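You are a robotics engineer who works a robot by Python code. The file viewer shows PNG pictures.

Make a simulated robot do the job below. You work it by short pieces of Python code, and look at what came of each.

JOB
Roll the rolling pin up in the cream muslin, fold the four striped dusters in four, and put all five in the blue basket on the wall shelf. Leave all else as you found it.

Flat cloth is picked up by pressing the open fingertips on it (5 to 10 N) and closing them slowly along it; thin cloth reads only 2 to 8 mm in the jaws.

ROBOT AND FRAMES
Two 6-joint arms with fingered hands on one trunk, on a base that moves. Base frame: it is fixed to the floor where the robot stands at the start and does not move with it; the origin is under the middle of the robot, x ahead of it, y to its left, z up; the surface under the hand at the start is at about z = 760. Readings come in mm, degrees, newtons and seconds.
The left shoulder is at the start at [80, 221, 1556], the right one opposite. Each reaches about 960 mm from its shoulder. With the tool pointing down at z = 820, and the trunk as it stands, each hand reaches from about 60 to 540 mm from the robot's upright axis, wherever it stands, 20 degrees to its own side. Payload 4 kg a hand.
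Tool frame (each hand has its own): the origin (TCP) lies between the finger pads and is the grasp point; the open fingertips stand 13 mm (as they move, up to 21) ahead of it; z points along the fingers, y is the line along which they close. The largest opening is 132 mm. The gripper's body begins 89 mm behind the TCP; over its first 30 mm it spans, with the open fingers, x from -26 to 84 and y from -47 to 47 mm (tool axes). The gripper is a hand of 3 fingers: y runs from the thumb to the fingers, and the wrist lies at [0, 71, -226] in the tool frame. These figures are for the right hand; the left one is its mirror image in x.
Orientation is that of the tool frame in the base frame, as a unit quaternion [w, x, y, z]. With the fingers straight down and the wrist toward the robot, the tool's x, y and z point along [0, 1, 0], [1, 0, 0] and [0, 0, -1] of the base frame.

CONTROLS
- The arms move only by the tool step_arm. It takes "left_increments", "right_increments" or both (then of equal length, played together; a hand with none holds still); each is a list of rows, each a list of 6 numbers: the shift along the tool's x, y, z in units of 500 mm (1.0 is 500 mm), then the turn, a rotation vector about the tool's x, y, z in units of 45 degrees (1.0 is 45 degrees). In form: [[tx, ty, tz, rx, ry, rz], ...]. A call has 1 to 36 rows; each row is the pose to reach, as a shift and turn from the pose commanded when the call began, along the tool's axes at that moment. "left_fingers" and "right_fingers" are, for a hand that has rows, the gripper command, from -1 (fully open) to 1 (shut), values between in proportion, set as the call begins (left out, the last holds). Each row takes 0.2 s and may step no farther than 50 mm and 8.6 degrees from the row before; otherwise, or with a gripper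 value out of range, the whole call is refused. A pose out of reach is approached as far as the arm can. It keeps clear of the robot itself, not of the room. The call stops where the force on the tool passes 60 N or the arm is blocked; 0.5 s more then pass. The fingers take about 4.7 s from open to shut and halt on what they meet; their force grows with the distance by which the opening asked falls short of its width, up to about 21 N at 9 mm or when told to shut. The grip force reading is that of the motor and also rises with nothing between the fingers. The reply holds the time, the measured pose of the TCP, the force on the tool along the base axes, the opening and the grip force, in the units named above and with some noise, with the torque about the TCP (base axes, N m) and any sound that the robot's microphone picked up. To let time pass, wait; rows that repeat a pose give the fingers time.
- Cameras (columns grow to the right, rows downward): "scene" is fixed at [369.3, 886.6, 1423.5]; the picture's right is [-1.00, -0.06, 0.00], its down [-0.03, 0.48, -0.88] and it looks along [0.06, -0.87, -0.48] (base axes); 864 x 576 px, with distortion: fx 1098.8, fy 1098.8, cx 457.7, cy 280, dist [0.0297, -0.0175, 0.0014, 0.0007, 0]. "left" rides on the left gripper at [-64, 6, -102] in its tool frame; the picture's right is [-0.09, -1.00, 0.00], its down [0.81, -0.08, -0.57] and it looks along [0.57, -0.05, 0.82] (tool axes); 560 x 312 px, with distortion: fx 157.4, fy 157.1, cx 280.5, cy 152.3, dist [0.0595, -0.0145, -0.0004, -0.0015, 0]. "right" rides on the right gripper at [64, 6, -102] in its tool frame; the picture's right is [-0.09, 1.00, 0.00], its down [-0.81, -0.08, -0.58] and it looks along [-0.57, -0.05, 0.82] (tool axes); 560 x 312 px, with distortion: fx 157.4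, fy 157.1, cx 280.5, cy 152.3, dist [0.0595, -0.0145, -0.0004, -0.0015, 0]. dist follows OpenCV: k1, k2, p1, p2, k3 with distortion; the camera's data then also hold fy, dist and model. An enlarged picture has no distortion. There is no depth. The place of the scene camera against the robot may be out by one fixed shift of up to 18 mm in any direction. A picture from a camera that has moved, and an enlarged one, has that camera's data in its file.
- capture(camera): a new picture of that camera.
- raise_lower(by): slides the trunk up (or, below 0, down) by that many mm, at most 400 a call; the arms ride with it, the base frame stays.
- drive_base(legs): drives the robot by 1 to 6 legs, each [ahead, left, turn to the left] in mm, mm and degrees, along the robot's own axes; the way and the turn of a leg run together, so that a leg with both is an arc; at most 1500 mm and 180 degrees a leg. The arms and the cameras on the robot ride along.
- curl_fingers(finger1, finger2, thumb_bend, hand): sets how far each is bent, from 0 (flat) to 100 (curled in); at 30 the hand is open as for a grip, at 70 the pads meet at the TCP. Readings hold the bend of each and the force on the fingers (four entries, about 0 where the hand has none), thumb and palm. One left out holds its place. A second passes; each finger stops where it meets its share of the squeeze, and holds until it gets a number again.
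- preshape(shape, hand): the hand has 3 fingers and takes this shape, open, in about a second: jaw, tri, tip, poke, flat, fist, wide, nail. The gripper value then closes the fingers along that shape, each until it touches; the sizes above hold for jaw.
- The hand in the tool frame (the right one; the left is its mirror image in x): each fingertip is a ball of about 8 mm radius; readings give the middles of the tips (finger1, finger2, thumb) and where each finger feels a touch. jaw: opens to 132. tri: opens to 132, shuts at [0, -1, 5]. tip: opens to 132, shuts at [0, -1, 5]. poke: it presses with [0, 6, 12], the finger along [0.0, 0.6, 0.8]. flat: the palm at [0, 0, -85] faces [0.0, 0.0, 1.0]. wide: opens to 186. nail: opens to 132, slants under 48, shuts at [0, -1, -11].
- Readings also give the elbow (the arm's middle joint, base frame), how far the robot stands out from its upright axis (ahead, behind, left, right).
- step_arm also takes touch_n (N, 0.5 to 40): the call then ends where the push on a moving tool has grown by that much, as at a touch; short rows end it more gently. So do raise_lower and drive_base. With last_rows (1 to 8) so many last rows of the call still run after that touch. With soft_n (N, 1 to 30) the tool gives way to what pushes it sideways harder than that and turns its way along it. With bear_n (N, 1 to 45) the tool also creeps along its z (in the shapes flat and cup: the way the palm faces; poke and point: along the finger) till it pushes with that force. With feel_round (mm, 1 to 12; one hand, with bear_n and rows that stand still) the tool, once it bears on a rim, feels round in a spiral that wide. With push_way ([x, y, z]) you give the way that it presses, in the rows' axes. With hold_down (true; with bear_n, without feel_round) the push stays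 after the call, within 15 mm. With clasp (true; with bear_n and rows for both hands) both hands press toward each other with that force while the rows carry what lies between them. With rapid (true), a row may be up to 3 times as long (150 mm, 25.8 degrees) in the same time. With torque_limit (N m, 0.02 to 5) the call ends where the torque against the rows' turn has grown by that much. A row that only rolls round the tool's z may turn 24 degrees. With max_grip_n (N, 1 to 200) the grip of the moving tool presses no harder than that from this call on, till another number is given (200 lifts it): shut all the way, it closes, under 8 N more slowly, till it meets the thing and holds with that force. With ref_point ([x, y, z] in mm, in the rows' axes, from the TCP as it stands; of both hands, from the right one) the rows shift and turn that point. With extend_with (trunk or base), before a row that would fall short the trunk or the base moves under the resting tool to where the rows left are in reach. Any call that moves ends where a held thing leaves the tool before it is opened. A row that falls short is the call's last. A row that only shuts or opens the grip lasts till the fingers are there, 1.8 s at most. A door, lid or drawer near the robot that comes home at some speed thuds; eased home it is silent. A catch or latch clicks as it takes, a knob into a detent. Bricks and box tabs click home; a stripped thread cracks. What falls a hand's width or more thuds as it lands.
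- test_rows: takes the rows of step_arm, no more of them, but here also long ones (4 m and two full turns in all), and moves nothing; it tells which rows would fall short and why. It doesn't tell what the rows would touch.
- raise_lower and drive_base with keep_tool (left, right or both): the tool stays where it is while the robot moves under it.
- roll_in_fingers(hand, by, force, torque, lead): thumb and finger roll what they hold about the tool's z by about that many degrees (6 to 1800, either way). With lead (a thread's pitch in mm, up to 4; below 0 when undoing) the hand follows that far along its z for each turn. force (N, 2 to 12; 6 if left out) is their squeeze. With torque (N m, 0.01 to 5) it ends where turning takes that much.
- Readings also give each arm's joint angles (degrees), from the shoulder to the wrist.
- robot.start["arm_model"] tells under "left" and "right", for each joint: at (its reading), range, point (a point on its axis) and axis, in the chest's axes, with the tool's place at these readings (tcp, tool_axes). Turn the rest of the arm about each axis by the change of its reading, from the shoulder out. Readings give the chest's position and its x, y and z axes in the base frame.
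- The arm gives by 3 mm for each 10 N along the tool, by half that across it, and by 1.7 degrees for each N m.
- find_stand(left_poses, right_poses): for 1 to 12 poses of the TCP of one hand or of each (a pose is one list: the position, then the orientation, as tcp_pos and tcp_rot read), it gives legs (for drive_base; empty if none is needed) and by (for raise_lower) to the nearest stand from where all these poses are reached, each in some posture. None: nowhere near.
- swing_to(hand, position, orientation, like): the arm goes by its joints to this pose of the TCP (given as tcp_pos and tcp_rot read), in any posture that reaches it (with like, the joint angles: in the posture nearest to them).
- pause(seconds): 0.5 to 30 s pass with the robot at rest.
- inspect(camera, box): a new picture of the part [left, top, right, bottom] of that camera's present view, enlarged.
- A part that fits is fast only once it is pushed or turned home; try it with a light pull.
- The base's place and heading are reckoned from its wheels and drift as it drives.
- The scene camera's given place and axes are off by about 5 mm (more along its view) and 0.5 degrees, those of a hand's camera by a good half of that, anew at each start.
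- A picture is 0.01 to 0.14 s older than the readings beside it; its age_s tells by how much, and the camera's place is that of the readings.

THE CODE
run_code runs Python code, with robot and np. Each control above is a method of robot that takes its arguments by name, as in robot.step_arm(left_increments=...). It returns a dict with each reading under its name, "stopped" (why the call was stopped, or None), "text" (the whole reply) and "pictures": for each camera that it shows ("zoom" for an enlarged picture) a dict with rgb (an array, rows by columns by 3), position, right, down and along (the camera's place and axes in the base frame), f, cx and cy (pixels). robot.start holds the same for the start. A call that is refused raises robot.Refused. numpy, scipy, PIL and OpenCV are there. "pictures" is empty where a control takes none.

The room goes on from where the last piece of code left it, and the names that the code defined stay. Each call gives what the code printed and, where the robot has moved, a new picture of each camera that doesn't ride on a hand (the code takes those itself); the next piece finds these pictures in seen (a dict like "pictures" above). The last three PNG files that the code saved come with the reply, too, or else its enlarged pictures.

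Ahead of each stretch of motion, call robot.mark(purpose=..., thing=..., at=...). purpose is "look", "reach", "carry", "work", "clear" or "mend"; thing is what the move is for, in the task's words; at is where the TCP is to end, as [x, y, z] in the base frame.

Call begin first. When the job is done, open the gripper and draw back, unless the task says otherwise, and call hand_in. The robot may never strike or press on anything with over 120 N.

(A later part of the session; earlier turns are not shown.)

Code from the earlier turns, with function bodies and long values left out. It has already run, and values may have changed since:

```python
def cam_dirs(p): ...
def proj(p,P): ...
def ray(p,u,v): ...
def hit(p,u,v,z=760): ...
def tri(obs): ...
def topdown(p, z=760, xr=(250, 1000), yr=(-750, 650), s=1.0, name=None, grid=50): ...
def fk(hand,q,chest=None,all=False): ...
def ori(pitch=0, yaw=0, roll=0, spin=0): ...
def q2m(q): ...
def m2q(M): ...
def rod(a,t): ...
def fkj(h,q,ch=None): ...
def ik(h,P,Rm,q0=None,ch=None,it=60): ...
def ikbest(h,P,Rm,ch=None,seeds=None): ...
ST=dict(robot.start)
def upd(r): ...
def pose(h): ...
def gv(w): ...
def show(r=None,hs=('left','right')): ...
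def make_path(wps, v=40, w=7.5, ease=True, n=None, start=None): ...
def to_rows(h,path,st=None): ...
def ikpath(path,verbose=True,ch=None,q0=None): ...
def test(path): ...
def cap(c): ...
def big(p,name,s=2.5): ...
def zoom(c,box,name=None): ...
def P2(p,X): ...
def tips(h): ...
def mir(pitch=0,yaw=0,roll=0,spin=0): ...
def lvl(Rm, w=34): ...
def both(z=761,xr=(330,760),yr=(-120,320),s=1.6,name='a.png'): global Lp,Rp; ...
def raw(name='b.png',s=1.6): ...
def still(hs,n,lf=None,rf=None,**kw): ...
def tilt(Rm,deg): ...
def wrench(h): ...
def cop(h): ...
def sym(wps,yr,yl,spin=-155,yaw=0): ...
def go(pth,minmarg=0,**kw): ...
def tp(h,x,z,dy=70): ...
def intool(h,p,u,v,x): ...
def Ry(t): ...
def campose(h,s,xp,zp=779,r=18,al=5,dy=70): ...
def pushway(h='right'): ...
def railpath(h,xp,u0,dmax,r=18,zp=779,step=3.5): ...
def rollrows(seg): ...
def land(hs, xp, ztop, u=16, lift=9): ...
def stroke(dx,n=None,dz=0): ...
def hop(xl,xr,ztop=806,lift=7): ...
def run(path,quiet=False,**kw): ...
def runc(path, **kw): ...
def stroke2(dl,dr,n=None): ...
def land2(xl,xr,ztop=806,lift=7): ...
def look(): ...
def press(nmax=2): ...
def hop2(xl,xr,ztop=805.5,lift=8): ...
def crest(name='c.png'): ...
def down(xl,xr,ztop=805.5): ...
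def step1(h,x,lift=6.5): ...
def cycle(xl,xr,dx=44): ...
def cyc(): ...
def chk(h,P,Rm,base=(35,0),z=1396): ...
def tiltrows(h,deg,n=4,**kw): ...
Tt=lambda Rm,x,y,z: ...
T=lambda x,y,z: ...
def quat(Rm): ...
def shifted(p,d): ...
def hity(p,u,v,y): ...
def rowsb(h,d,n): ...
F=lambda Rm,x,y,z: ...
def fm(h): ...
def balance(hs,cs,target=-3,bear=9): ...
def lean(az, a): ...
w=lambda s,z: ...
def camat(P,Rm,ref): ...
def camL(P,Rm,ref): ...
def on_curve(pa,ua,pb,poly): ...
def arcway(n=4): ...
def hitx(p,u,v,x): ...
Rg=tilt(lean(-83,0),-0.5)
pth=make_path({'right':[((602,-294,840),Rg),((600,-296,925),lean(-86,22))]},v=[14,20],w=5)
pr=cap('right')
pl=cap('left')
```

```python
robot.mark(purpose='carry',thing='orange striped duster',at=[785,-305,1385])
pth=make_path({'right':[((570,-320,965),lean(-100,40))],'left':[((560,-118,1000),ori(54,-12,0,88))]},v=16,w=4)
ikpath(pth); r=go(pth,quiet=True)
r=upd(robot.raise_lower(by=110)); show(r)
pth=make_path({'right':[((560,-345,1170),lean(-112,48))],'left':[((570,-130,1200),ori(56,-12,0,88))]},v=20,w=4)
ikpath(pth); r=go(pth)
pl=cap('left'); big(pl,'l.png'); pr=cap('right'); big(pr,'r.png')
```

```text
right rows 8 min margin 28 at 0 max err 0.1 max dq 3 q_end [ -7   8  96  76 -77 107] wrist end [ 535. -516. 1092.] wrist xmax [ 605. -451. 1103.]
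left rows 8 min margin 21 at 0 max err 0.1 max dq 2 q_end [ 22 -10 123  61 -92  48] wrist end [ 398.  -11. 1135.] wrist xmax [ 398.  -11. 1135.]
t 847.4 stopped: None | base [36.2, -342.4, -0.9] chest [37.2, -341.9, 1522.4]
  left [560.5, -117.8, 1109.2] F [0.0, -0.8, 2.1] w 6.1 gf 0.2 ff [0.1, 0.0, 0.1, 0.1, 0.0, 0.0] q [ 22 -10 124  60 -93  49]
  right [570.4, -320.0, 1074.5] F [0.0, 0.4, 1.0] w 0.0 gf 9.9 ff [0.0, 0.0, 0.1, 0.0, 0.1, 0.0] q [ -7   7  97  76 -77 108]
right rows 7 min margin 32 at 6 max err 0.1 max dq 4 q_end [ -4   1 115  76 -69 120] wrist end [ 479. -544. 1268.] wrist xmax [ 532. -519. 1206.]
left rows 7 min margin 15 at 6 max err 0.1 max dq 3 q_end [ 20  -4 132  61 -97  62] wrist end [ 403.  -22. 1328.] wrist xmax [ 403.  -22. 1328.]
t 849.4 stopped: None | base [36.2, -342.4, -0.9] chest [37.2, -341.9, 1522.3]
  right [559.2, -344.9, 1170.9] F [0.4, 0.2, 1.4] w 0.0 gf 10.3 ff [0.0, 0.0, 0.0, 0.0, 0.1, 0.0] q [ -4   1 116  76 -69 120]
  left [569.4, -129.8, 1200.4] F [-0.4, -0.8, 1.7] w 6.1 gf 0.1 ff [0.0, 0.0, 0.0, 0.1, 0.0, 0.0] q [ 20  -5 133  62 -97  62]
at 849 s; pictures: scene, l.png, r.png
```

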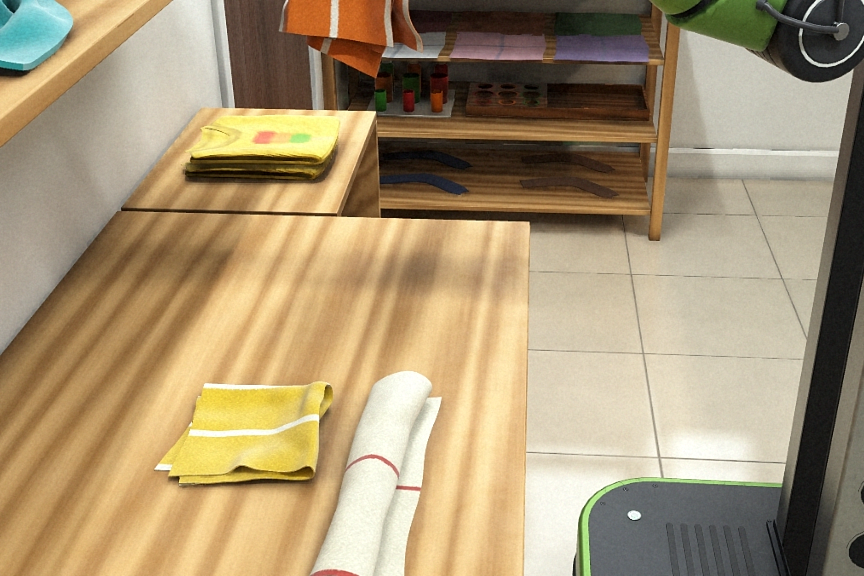

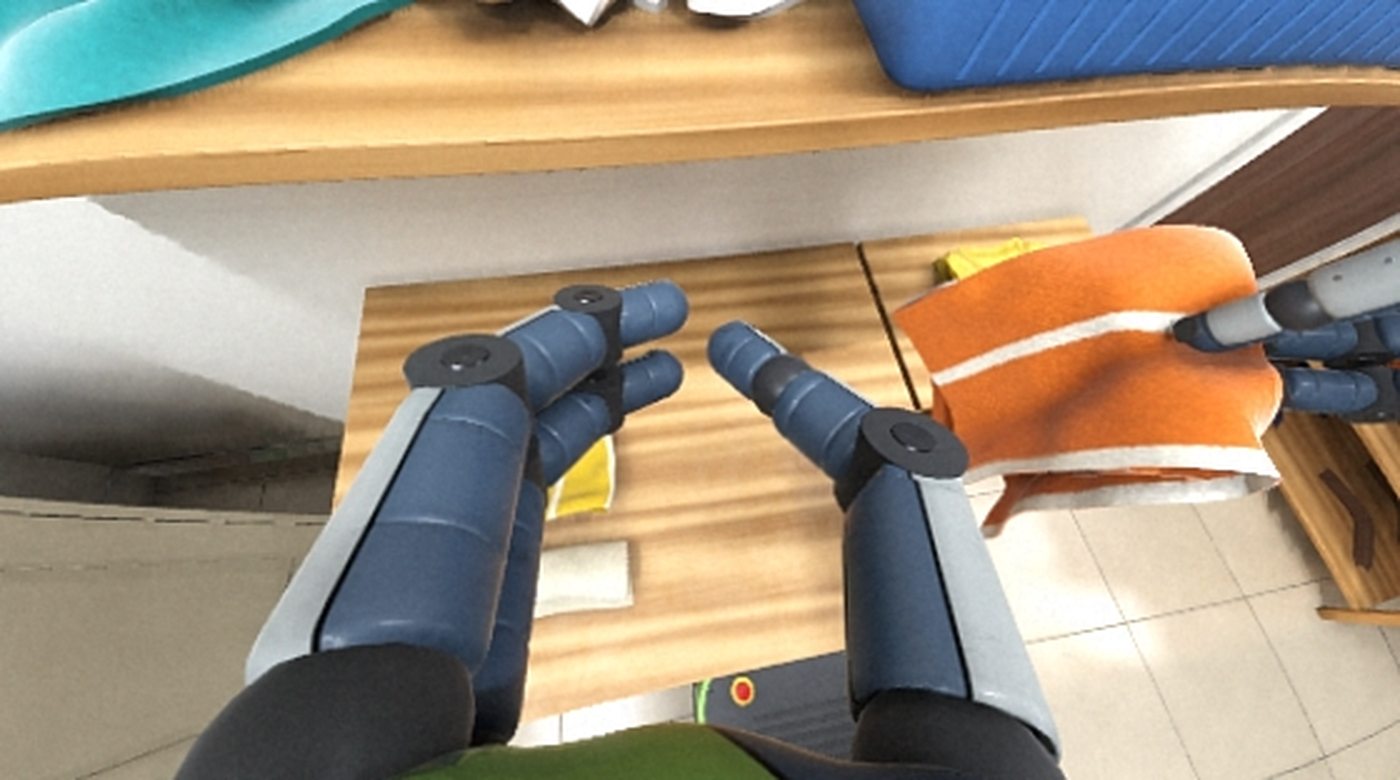

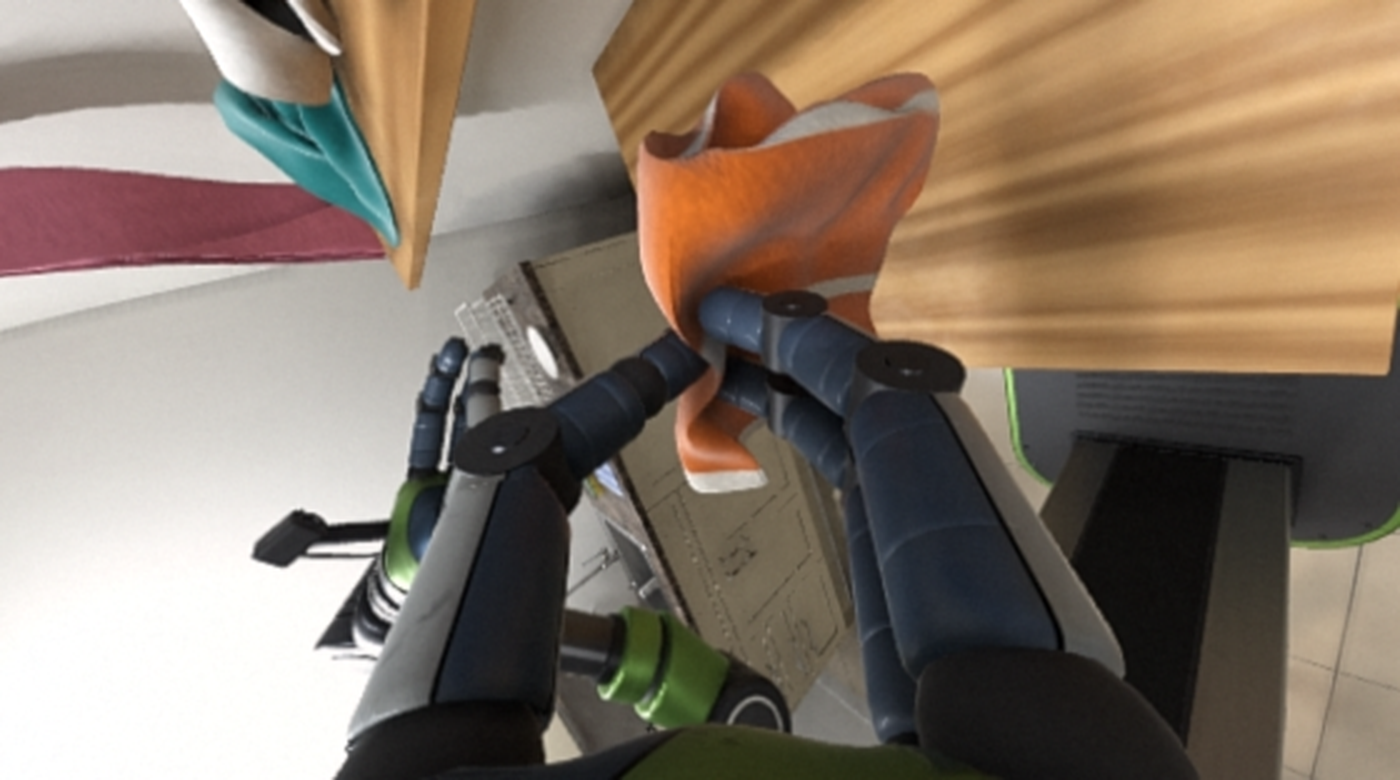

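```python
pth=make_path({'right':[((580,-350,1310),lean(-120,52)),((625,-345,1400),lean(-115,52)),((720,-328,1405),lean(-100,48)),((785,-318,1392),lean(-90,46))],
 'left':[((590,-135,1320),ori(60,-12,0,88)),((612,-140,1390),ori(62,-11,0,89)),((632,-144,1408),ori(60,-10,0,90)),((640,-146,1410),ori(60,-10,0,90))]},v=24,w=5)
ikpath(pth); r=go(pth)
pl=cap('left'); big(pl,'l.png'); pr=cap('right'); big(pr,'r.png')
```

```text
right rows 19 min margin 19 at 6 max err 0.1 max dq 11 q_end [ -4  63  52  85 -89 115] wrist end [ 785. -529. 1498.] wrist xmax [ 785. -529. 1498.]
left rows 19 min margin 8 at 8 max err 0.1 max dq 3 q_end [  14   28  134   62 -105   93] wrist end [ 460.  -42. 1523.] wrist xmax [ 460.  -42. 1523.]
t 854.5 stopped: None | base [36.2, -342.4, -0.9] chest [40.3, -341.5, 1522.3]
  right [785.8, -317.4, 1391.6] F [0.0, 0.4, 1.3] w 0.0 gf 10.2 ff [0.1, 0.1, 0.1, 0.0, 0.0, 0.0] q [ -4  62  56  85 -89 117]
  left [640.9, -146.4, 1410.0] F [-0.4, -1.0, 1.8] w 6.1 gf 0.1 ff [0.1, 0.0, 0.0, 0.0, 0.0, 0.1] q [  14   28  135   62 -105   94]
at 855 s; pictures: scene, l.png, r.png
```

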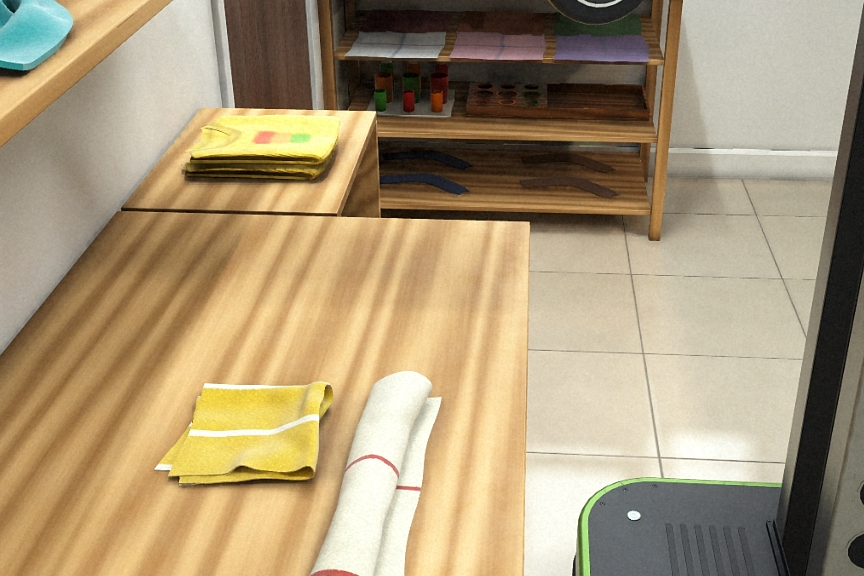

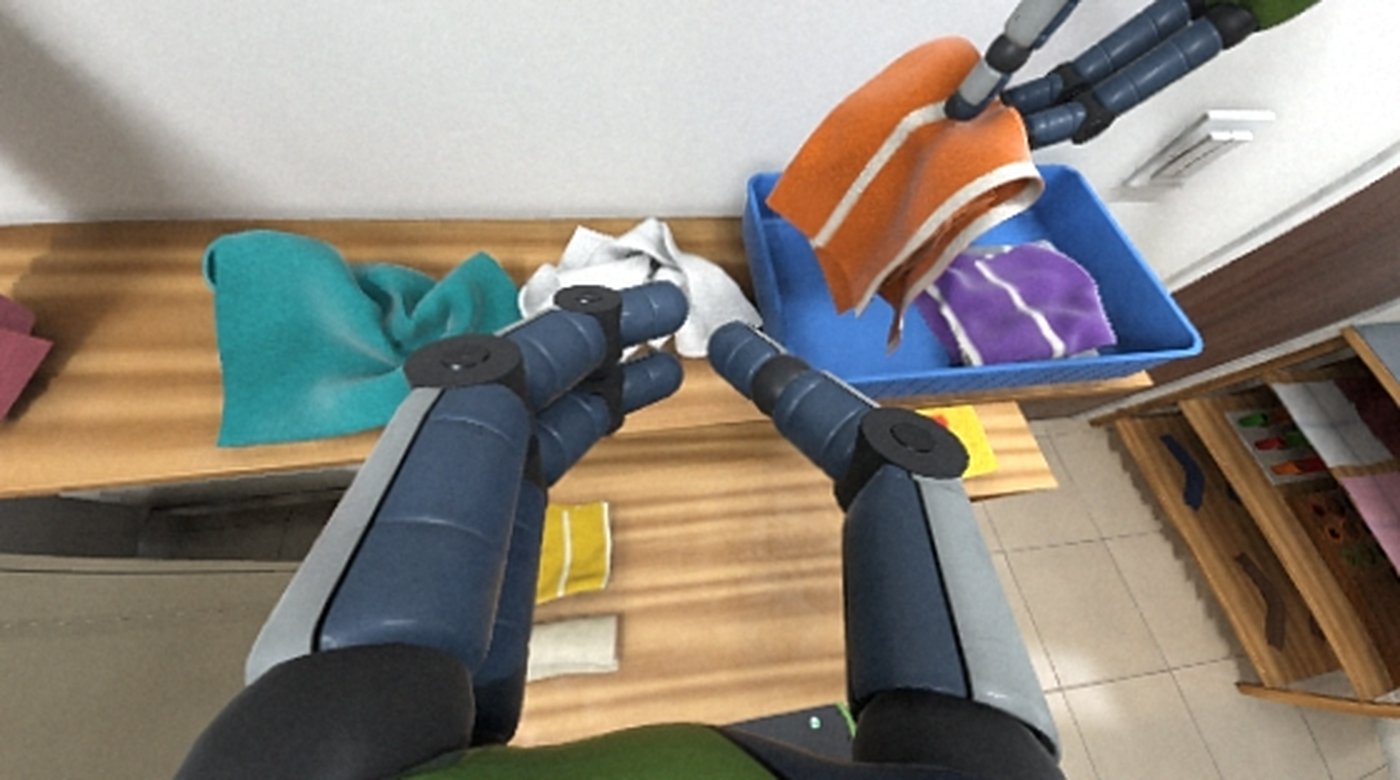

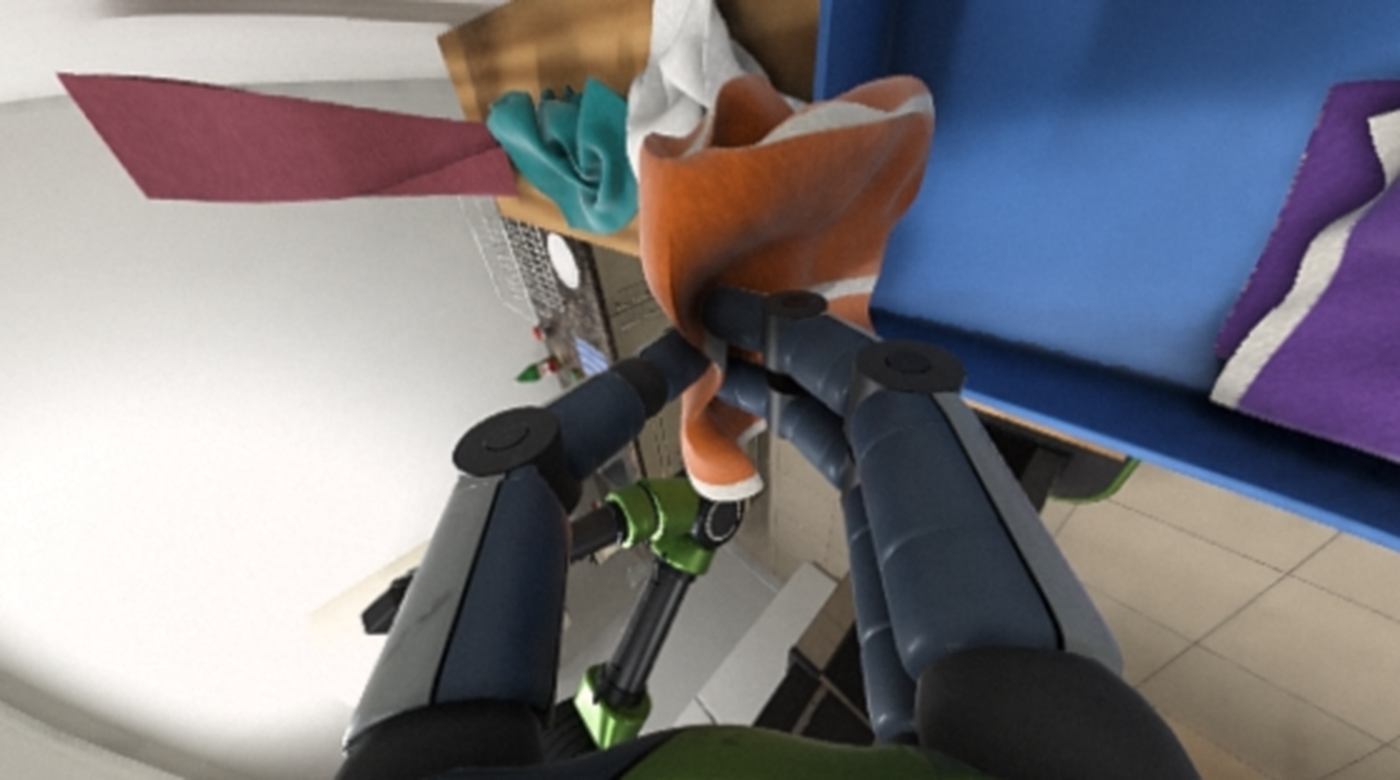

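```python
print(tri([(pl,767/2.5,203/2.5),(pr,740/2.5,78/2.5)]))
for n,uv in [('stripe end',(818,246)),('near thumb',(858,313)),('inner',(840,314)),('near finger',(890,350))]:
    print(n,[np.round(hit(pl,uv[0]/2.5,uv[1]/2.5,z)) for z in (1255,1270,1285)])
print('far finger',[np.round(hit(pr,922/2.5,82/2.5,z)) for z in (1255,1270,1285)])
print('purple edge',np.round(hit(pr,1332/2.5,85/2.5,1186)),np.round(hit(pr,1215/2.5,350/2.5,1186)),np.round(hit(pr,1213/2.5,400/2.5,1190)))
print('wall foot',np.round(hit(pr,895/2.5,30/2.5,1182)),np.round(hit(pr,880/2.5,308/2.5,1182)),np.round(hit(pr,1200/2.5,385/2.5,1182)),'rim',np.round(hit(pr,825/2.5,30/2.5,1238)))
z3=zoom('left',(295,5,440,150),'z3.png')
```

```text
(array([ 852.36873484, -239.81155589, 1281.19791869]), [3.1761690838770704, 3.176169083877234])
stripe end [array([ 824., -289., 1255.]), array([ 810., -280., 1270.]), array([ 797., -271., 1285.])]
near thumb [array([ 752., -304., 1255.]), array([ 742., -294., 1270.]), array([ 733., -284., 1285.])]
inner [array([ 752., -289., 1255.]), array([ 742., -280., 1270.]), array([ 733., -271., 1285.])]
near finger [array([ 715., -319., 1255.]), array([ 708., -309., 1270.]), array([ 701., -298., 1285.])]
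far finger [array([ 845., -310., 1255.]), array([ 845., -316., 1270.]), array([ 845., -322., 1285.])]
purple edge [ 831. -418. 1186.] [ 732. -433. 1186.] [ 710. -441. 1190.]
wall foot [ 867. -260. 1182.] [ 712. -281. 1182.] [ 711. -436. 1182.] rim [ 869. -253. 1238.]
at 855 s; pictures: z3.png
```

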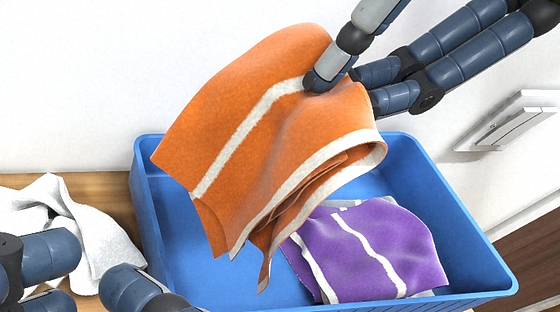

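```python
robot.mark(purpose='carry',thing='orange striped duster',at=[790,-425,1228])
pth=make_path({'right':[((797,-332,1378),lean(-90,46)),((797,-329,1345),lean(-90,46)),((795,-322,1320),lean(-90,46)),((793,-335,1298),lean(-90,46)),((791,-372,1268),lean(-90,44))]},v=[12,13,12,12,13],w=4)
ikpath(pth); r=go(pth)
pl=cap('left'); z3=zoom('left',(295,20,485,170),'z3.png'); pr=cap('right'); big(pr,'r.png')
```

```text
right rows 15 min margin 23 at 14 max err 0.1 max dq 3 q_end [  0  57  44  84 -92 101] wrist end [ 791. -580. 1381.] wrist xmax [ 797. -543. 1483.]
t 858.1 stopped: None | base [36.2, -342.4, -0.9] chest [40.2, -341.9, 1522.3]
  right [790.1, -373.4, 1268.1] F [-0.2, 0.4, 1.5] w 0.0 gf 10.5 ff [0.0, 0.1, 0.0, 0.1, 0.0, 0.0] q [  0  56  46  84 -93 103]
at 858 s; pictures: scene, z3.png, r.png
```

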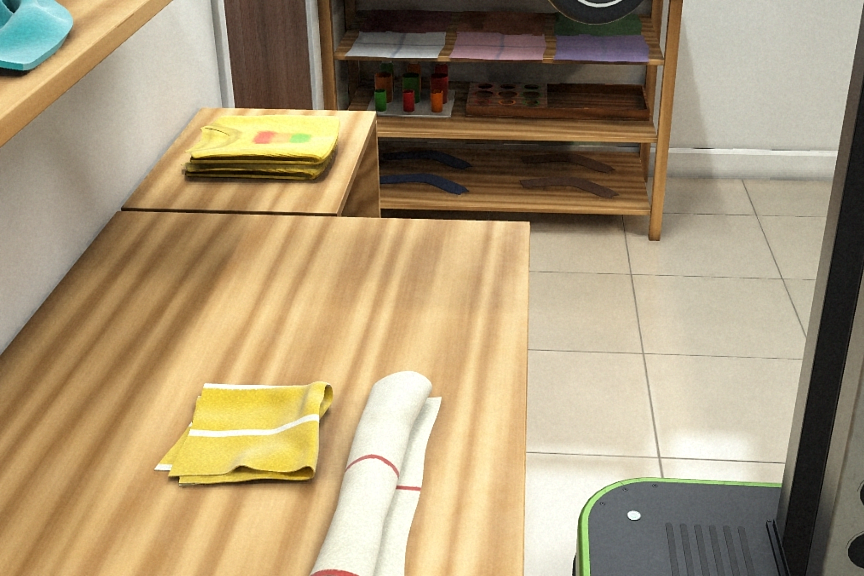

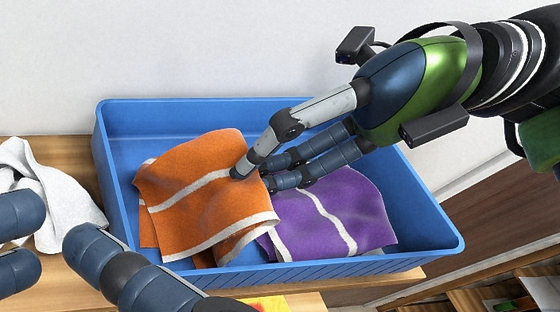

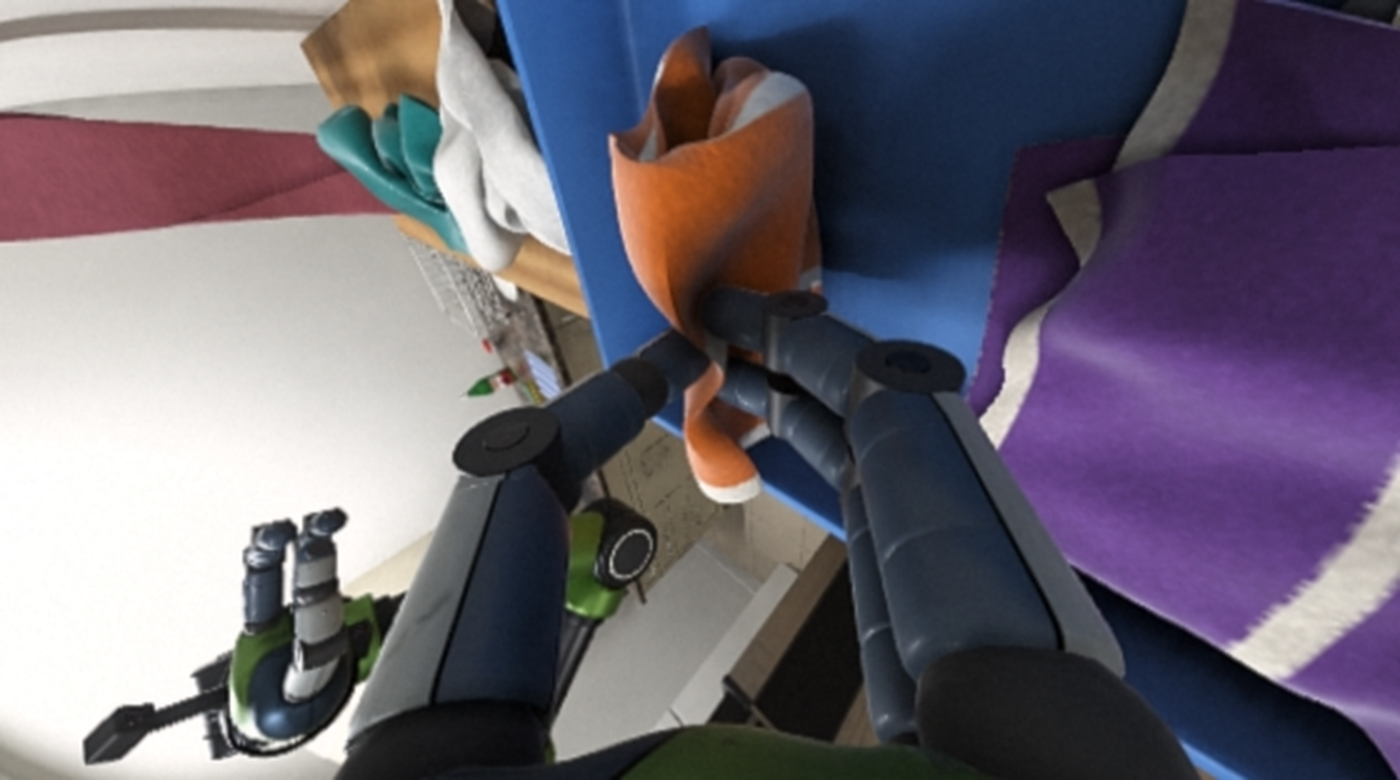

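```python
pth=make_path({'right':[((790,-395,1244),lean(-90,40)),((790,-410,1220),lean(-90,33))]},v=11,w=3)
ikpath(pth); r=go(pth)
pl=cap('left'); z3=zoom('left',(305,60,435,170),'z3.png'); pr=cap('right'); big(pr,'r.png')
```

```text
right rows 8 min margin 20 at 7 max err 0.0 max dq 3 q_end [  2  57  43  74 -95  99] wrist end [ 790. -592. 1371.] wrist xmax [ 791. -582. 1381.]
t 860.3 stopped: None | base [36.2, -342.4, -0.9] chest [40.2, -341.8, 1522.3]
  right [790.3, -410.1, 1220.0] F [0.1, 0.4, 1.8] w 0.0 gf 10.1 ff [0.1, 0.2, 0.0, 0.0, 0.0, 0.1] q [  2  56  45  74 -96 100]
at 860 s; pictures: scene, z3.png, r.png
```

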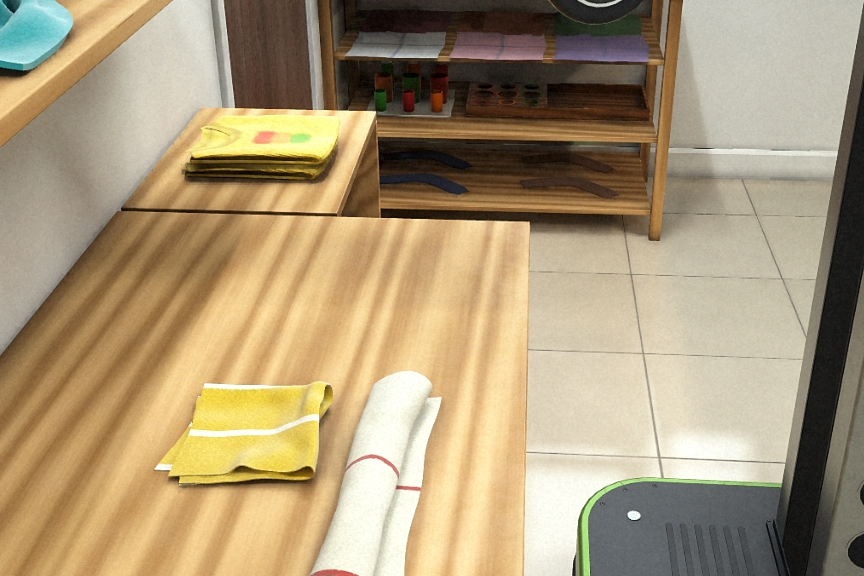

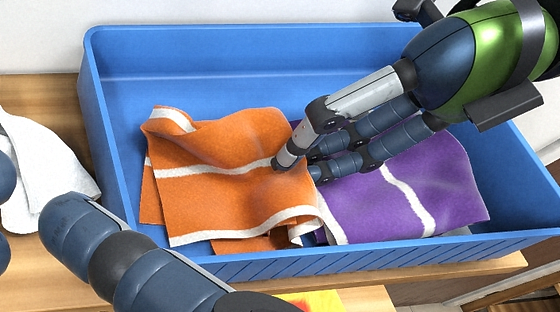

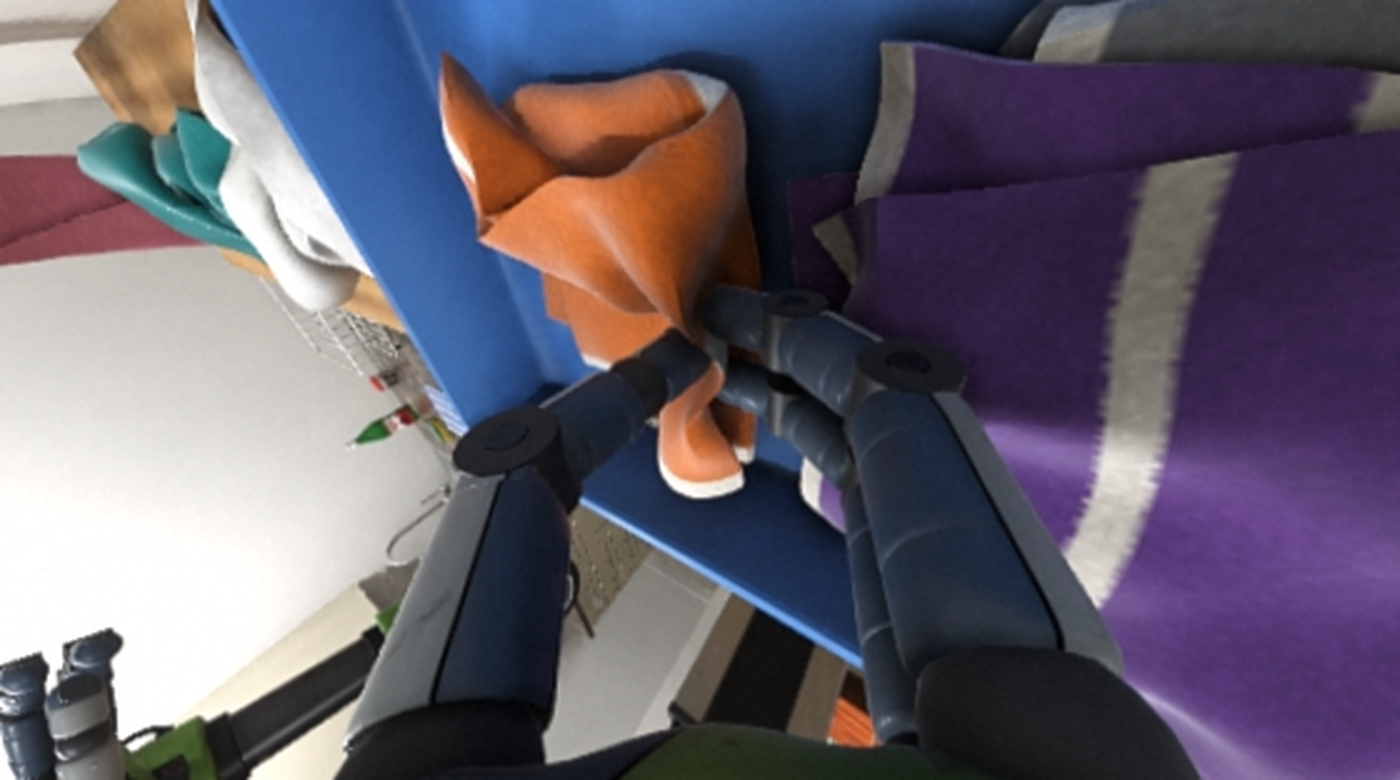

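```python
for n,uv,z in [('low end',(212,245),1184),('top end near',(170,247),1193),('inner',(140,222),1189),('far end',(152,105),1200),('far2',(140,128),1205)]:
    print(n,np.round(hit(z3,*uv,z)))
pth=make_path({'right':[((790,-440,1224),lean(-90,34))]},v=10,w=3)
r=go(pth)
pl=cap('left'); z3=zoom('left',(305,60,435,170),'z3.png'); pr=cap('right'); big(pr,'r.png')
```

```text
low end [ 735. -334. 1184.]
top end near [ 732. -292. 1193.]
inner [ 760. -275. 1189.]
far end [ 877. -311. 1200.]
far2 [ 847. -290. 1205.]
t 862.1 stopped: None | base [36.2, -342.4, -0.9] chest [40.2, -342.0, 1522.3]
  right [789.9, -439.7, 1223.2] F [-0.1, 1.1, 1.1] w 0.0 gf 10.3 ff [0.0, 0.1, 0.0, 0.0, 0.1, 0.1] q [  4  56  44  75 -98  99]
at 862 s; pictures: scene, z3.png, r.png
```

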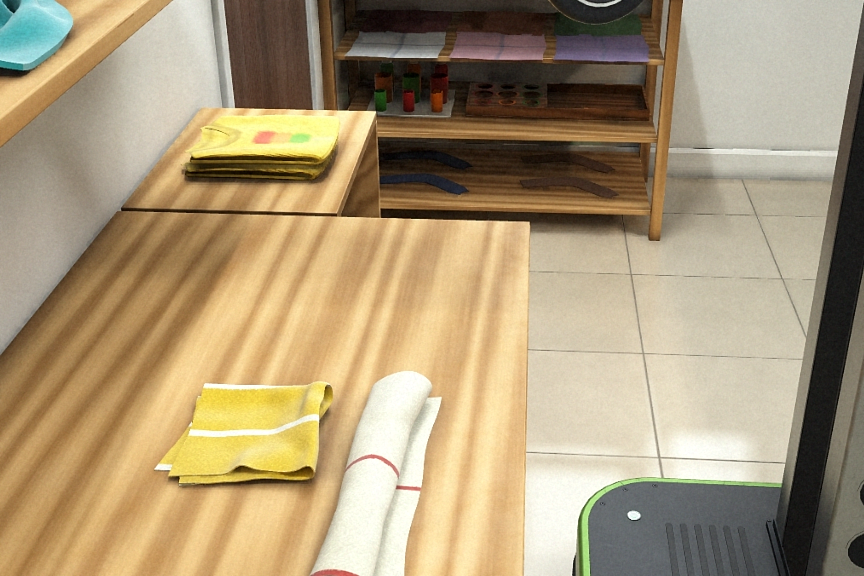

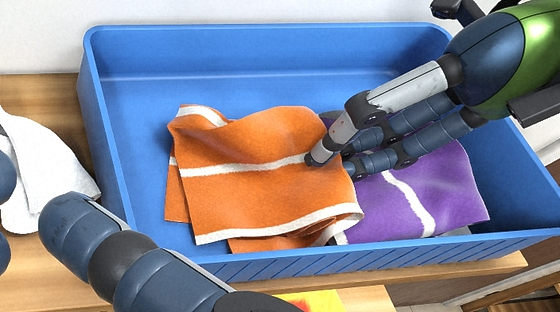

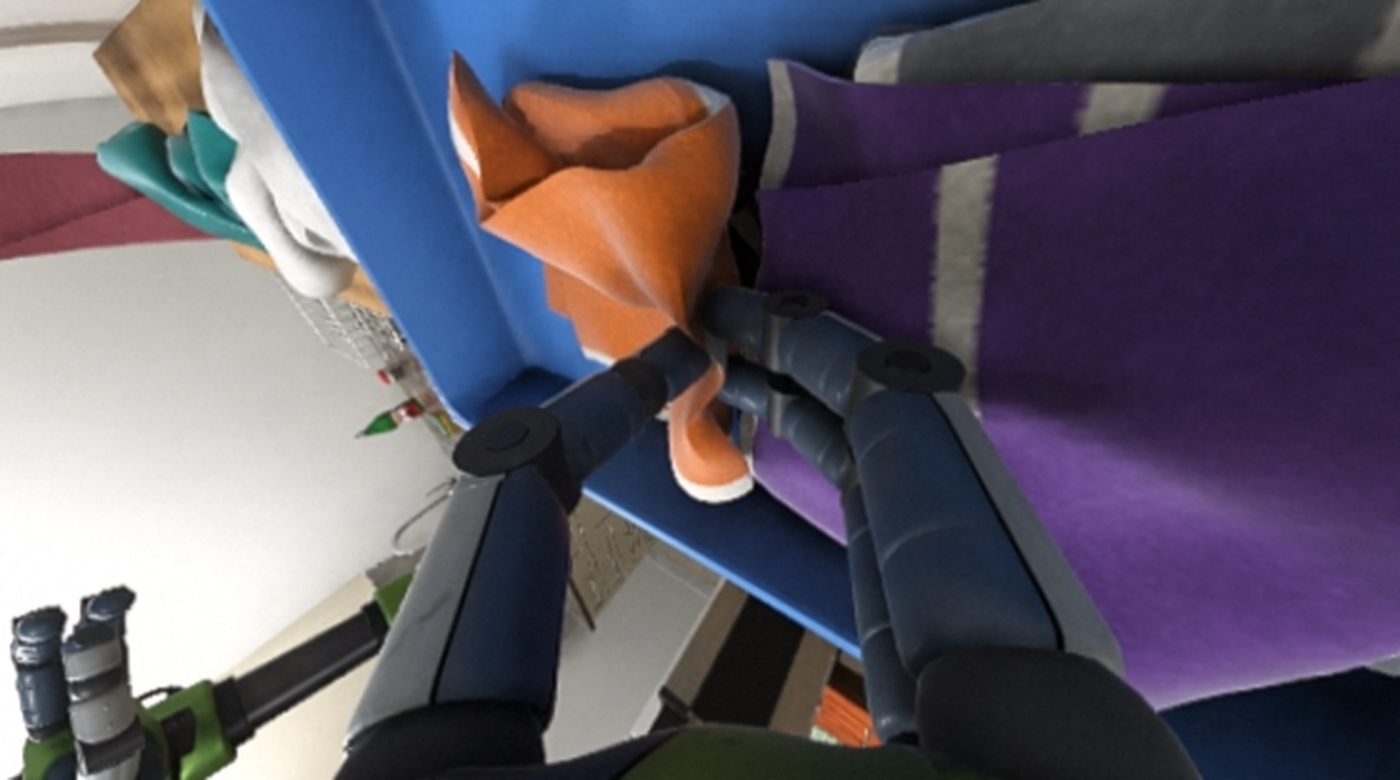

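```python
for n,uv,z in [('low end',(228,247),1184),('top end near',(196,245),1193),('inner',(165,220),1189),('far end',(181,103),1195),('far2',(168,126),1205)]:
    print(n,np.round(hit(z3,*uv,z)))
print('far tip',tri([(z3,181,103),(pr,457/2.5,52/2.5)]))
print('ridge end',tri([(z3,167,126),(pr,482/2.5,222/2.5)]))
print('inner',tri([(z3,165,220),(pr,549/2.5,308/2.5)]))
print('top near',tri([(z3,196,245),(pr,585/2.5,357/2.5)]))
print('low far',np.round(hit(pr,505/2.5,102/2.5,1186)),np.round(hit(pr,520/2.5,85/2.5,1190)))
z1=zoom('right',(165,10,325,210),'z1.png')
```

```text
low end [ 732. -348. 1184.]
top end near [ 732. -315. 1193.]
inner [ 760. -297. 1189.]
far end [ 883. -344. 1195.]
far2 [ 847. -317. 1205.]
far tip (array([ 872.02729191, -336.98625335, 1205.2333371 ]), [0.8631782187957856, 0.8631782187956127])
ridge end (array([ 826.80891577, -312.55034843, 1213.67267216]), [11.147594051672275, 11.147594051672522])
inner (array([ 763.29094076, -300.58276592, 1182.22059794]), [0.23092443623630662, 0.23092443623614184])
top near (array([ 736.12287177, -321.15705253, 1183.14734673]), [0.6009768540439547, 0.6009768540438614])
low far [ 858. -327. 1186.] [ 862. -345. 1190.]
at 862 s; pictures: z1.png
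```

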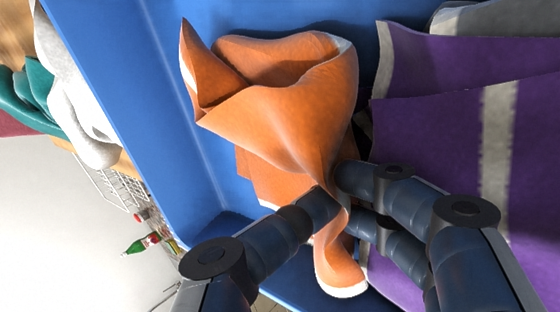

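```python
pth=make_path({'right':[((791,-451,1217),lean(-81,30))]},v=5,w=2.5)
ikpath(pth); r=go(pth)
pl=cap('left'); z3=zoom('left',(305,60,435,170),'z3.png'); pr=cap('right'); big(pr,'r.png')
```

```text
right rows 6 min margin 5 at 5 max err 2.6 max dq 12 q_end [   4   75    7   68 -100   77] wrist end [ 815. -623. 1378.] wrist xmax [ 815. -623. 1377.]
t 864.0 stopped: None | base [36.2, -342.4, -0.9] chest [40.3, -341.9, 1522.3]
  right [793.7, -451.7, 1217.5] F [-0.4, 1.0, 1.1] w 0.0 gf 10.1 ff [0.1, 0.0, 0.0, 0.0, 0.0, 0.0] q [   4   70   18   69 -102   83]
at 864 s; pictures: scene, z3.png, r.png
```

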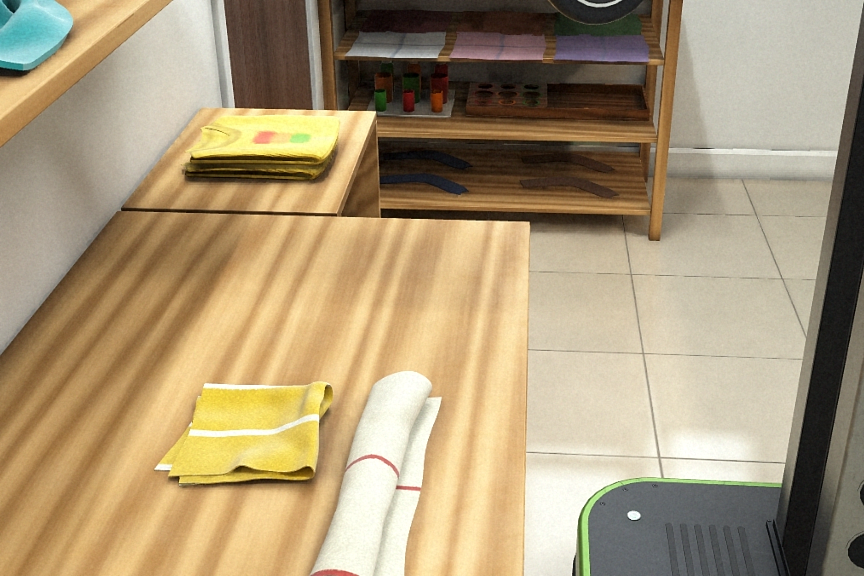

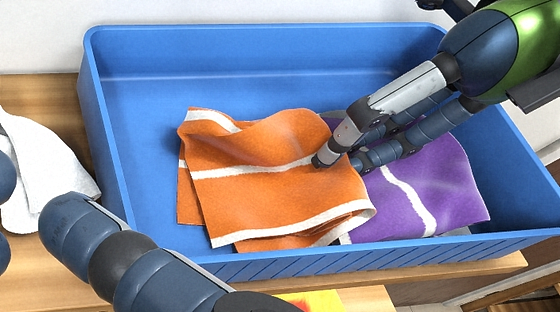

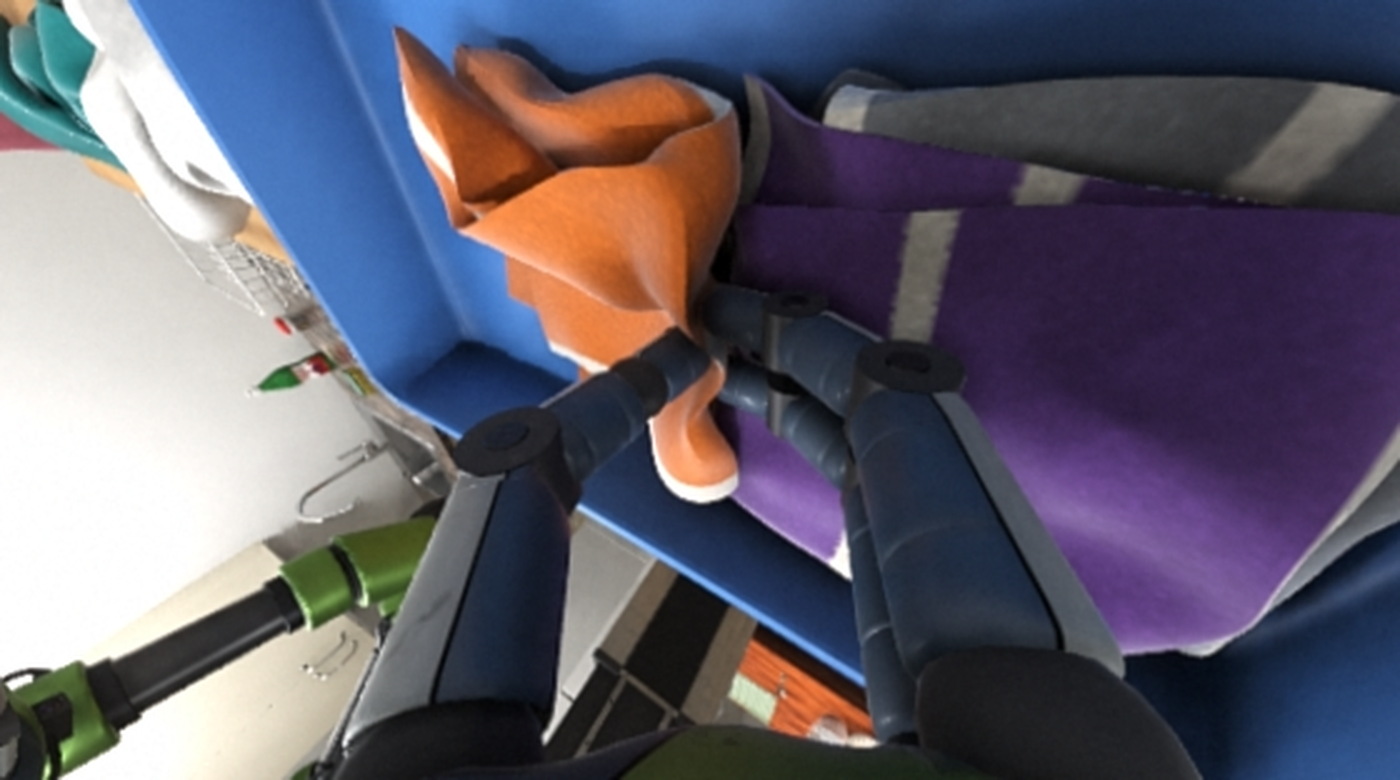

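```python
robot.mark(purpose='clear',thing='orange striped duster',at=[770,-480,1300])
pth=make_path({'right':[((792,-454,1222),lean(-84,30))]},v=4,w=2,ease=False)
r=go(pth,quiet=True)
r=still(['right'],3,rf=20)
pth=make_path({'right':[((790,-478,1243),lean(-88,33)),((775,-480,1300),lean(-95,36))]},v=[10,20],w=4)
ikpath(pth); r=go(pth)
pl=cap('left'); z3=zoom('left',(305,60,435,170),'z3.png'); pr=cap('right'); big(pr,'r.png')
```

```text
t 867.2 stopped: None | base [36.2, -342.4, -0.9] chest [40.2, -342.0, 1522.3]
  right [788.7, -452.8, 1221.4] F [0.4, 0.1, 1.1] w 19.8 gf 0.0 ff [0.1, 0.0, 0.1, 0.0, 0.0, 0.0] q [   4   62   34   71 -103   92]
right rows 9 min margin 13 at 3 max err 0.1 max dq 7 q_end [  8  55  60  79 -99 113] wrist end [ 758. -669. 1441.] wrist xmax [ 806. -631. 1380.]
t 870.3 stopped: None | base [36.2, -342.4, -0.9] chest [40.2, -342.3, 1522.3]
  right [775.7, -479.6, 1300.3] F [0.3, 0.2, 1.0] w 19.8 gf 0.1 ff [0.0, 0.1, 0.0, 0.0, 0.0, 0.1] q [   8   54   62   79 -100  114]
at 870 s; pictures: scene, z3.png, r.png
```

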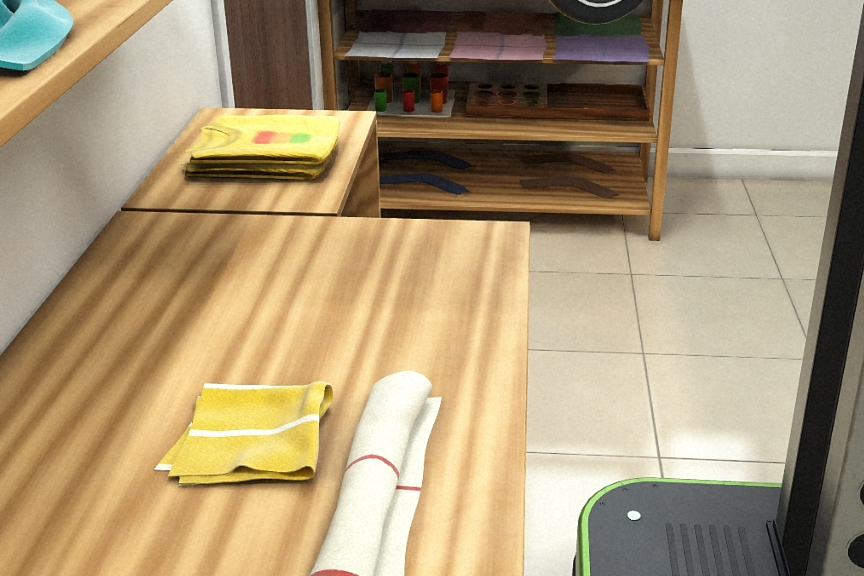

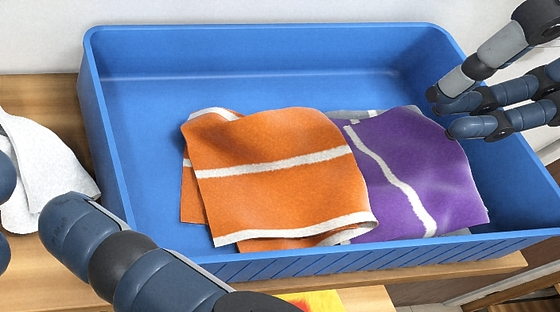

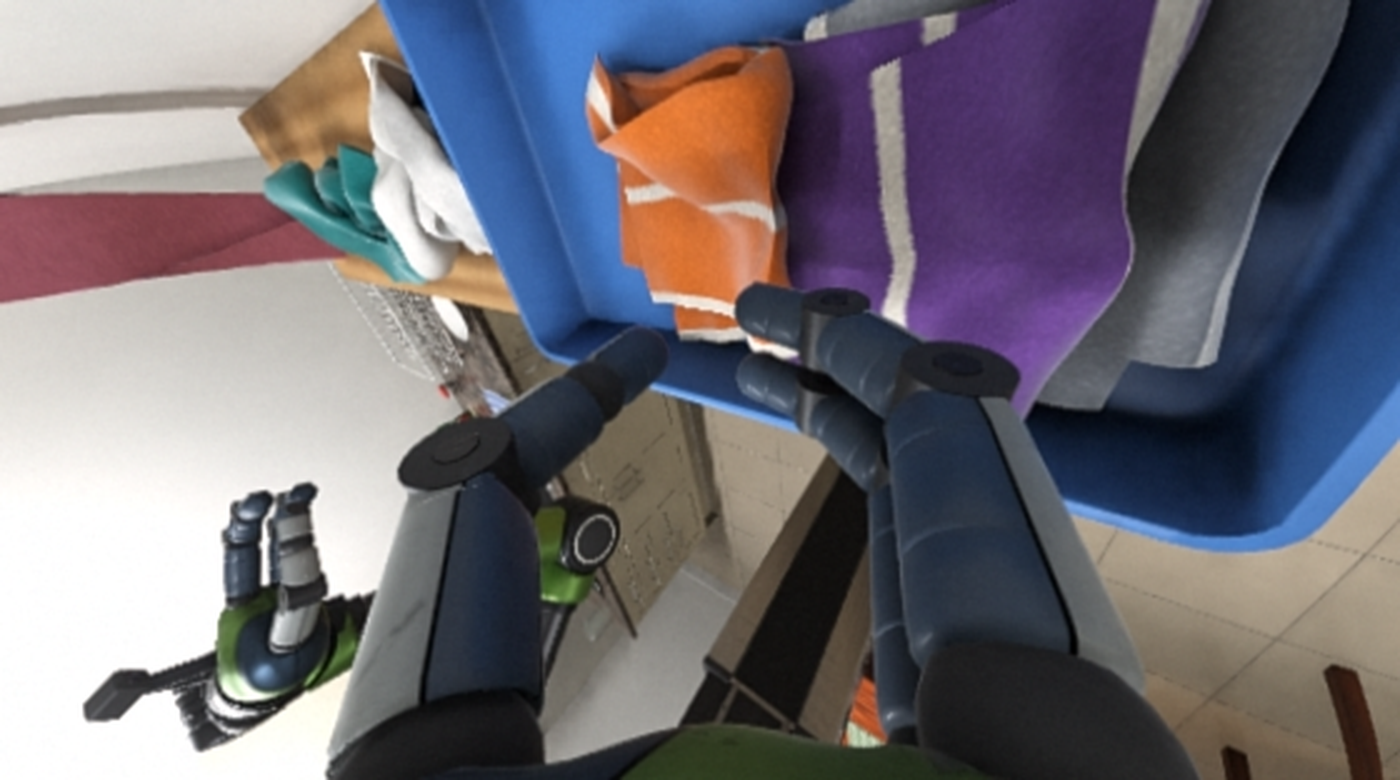

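```python
z1=zoom('right',(225,10,335,150),'z1.png')
B_=tri([(z3,181,221),(pr,624/2.5,264/2.5)]); A_=tri([(z3,215,246),(pr,654/2.5,301/2.5)])
print('B',B_,'A',A_,'C',hit(z3,237,241,1185),'D',hit(pr,680/2.5,339/2.5,1184),hit(pr,676/2.5,310/2.5,1185))
print('far tip',tri([(z3,190,112),(pr,597/2.5,54/2.5)]))
print('crease near',tri([(z3,378,222),(pr,795/2.5,355/2.5)]),'stripe at crease',tri([(z3,351,150),(pr,775/2.5,218/2.5)]))
z4=zoom('left',(335,85,405,160),'z3.png')
```

```text
B (array([ 760.95121128, -315.74039365, 1181.7151807 ]), [0.642224549886693, 0.6422245498869772]) A (array([ 734.00855815, -338.648271  , 1182.44345416]), [0.5080497532363623, 0.5080497532363506]) C [ 736.17264216 -357.98970923 1185.        ] D [ 705.35715366 -358.46380009 1184.        ] [ 729.81300177 -361.780198   1185.        ]
far tip (array([ 873.15224506, -352.31590505, 1192.18485491]), [0.3587343916038488, 0.35873439160372095])
crease near (array([ 728.39421066, -466.64018255, 1213.82584396]), [0.9346022925012987, 0.9346022925014592]) stripe at crease (array([ 796.92236485, -465.30499723, 1222.32654421]), [0.7409331414107118, 0.7409331414105967])
at 870 s; pictures: z1.png, z3.png
```

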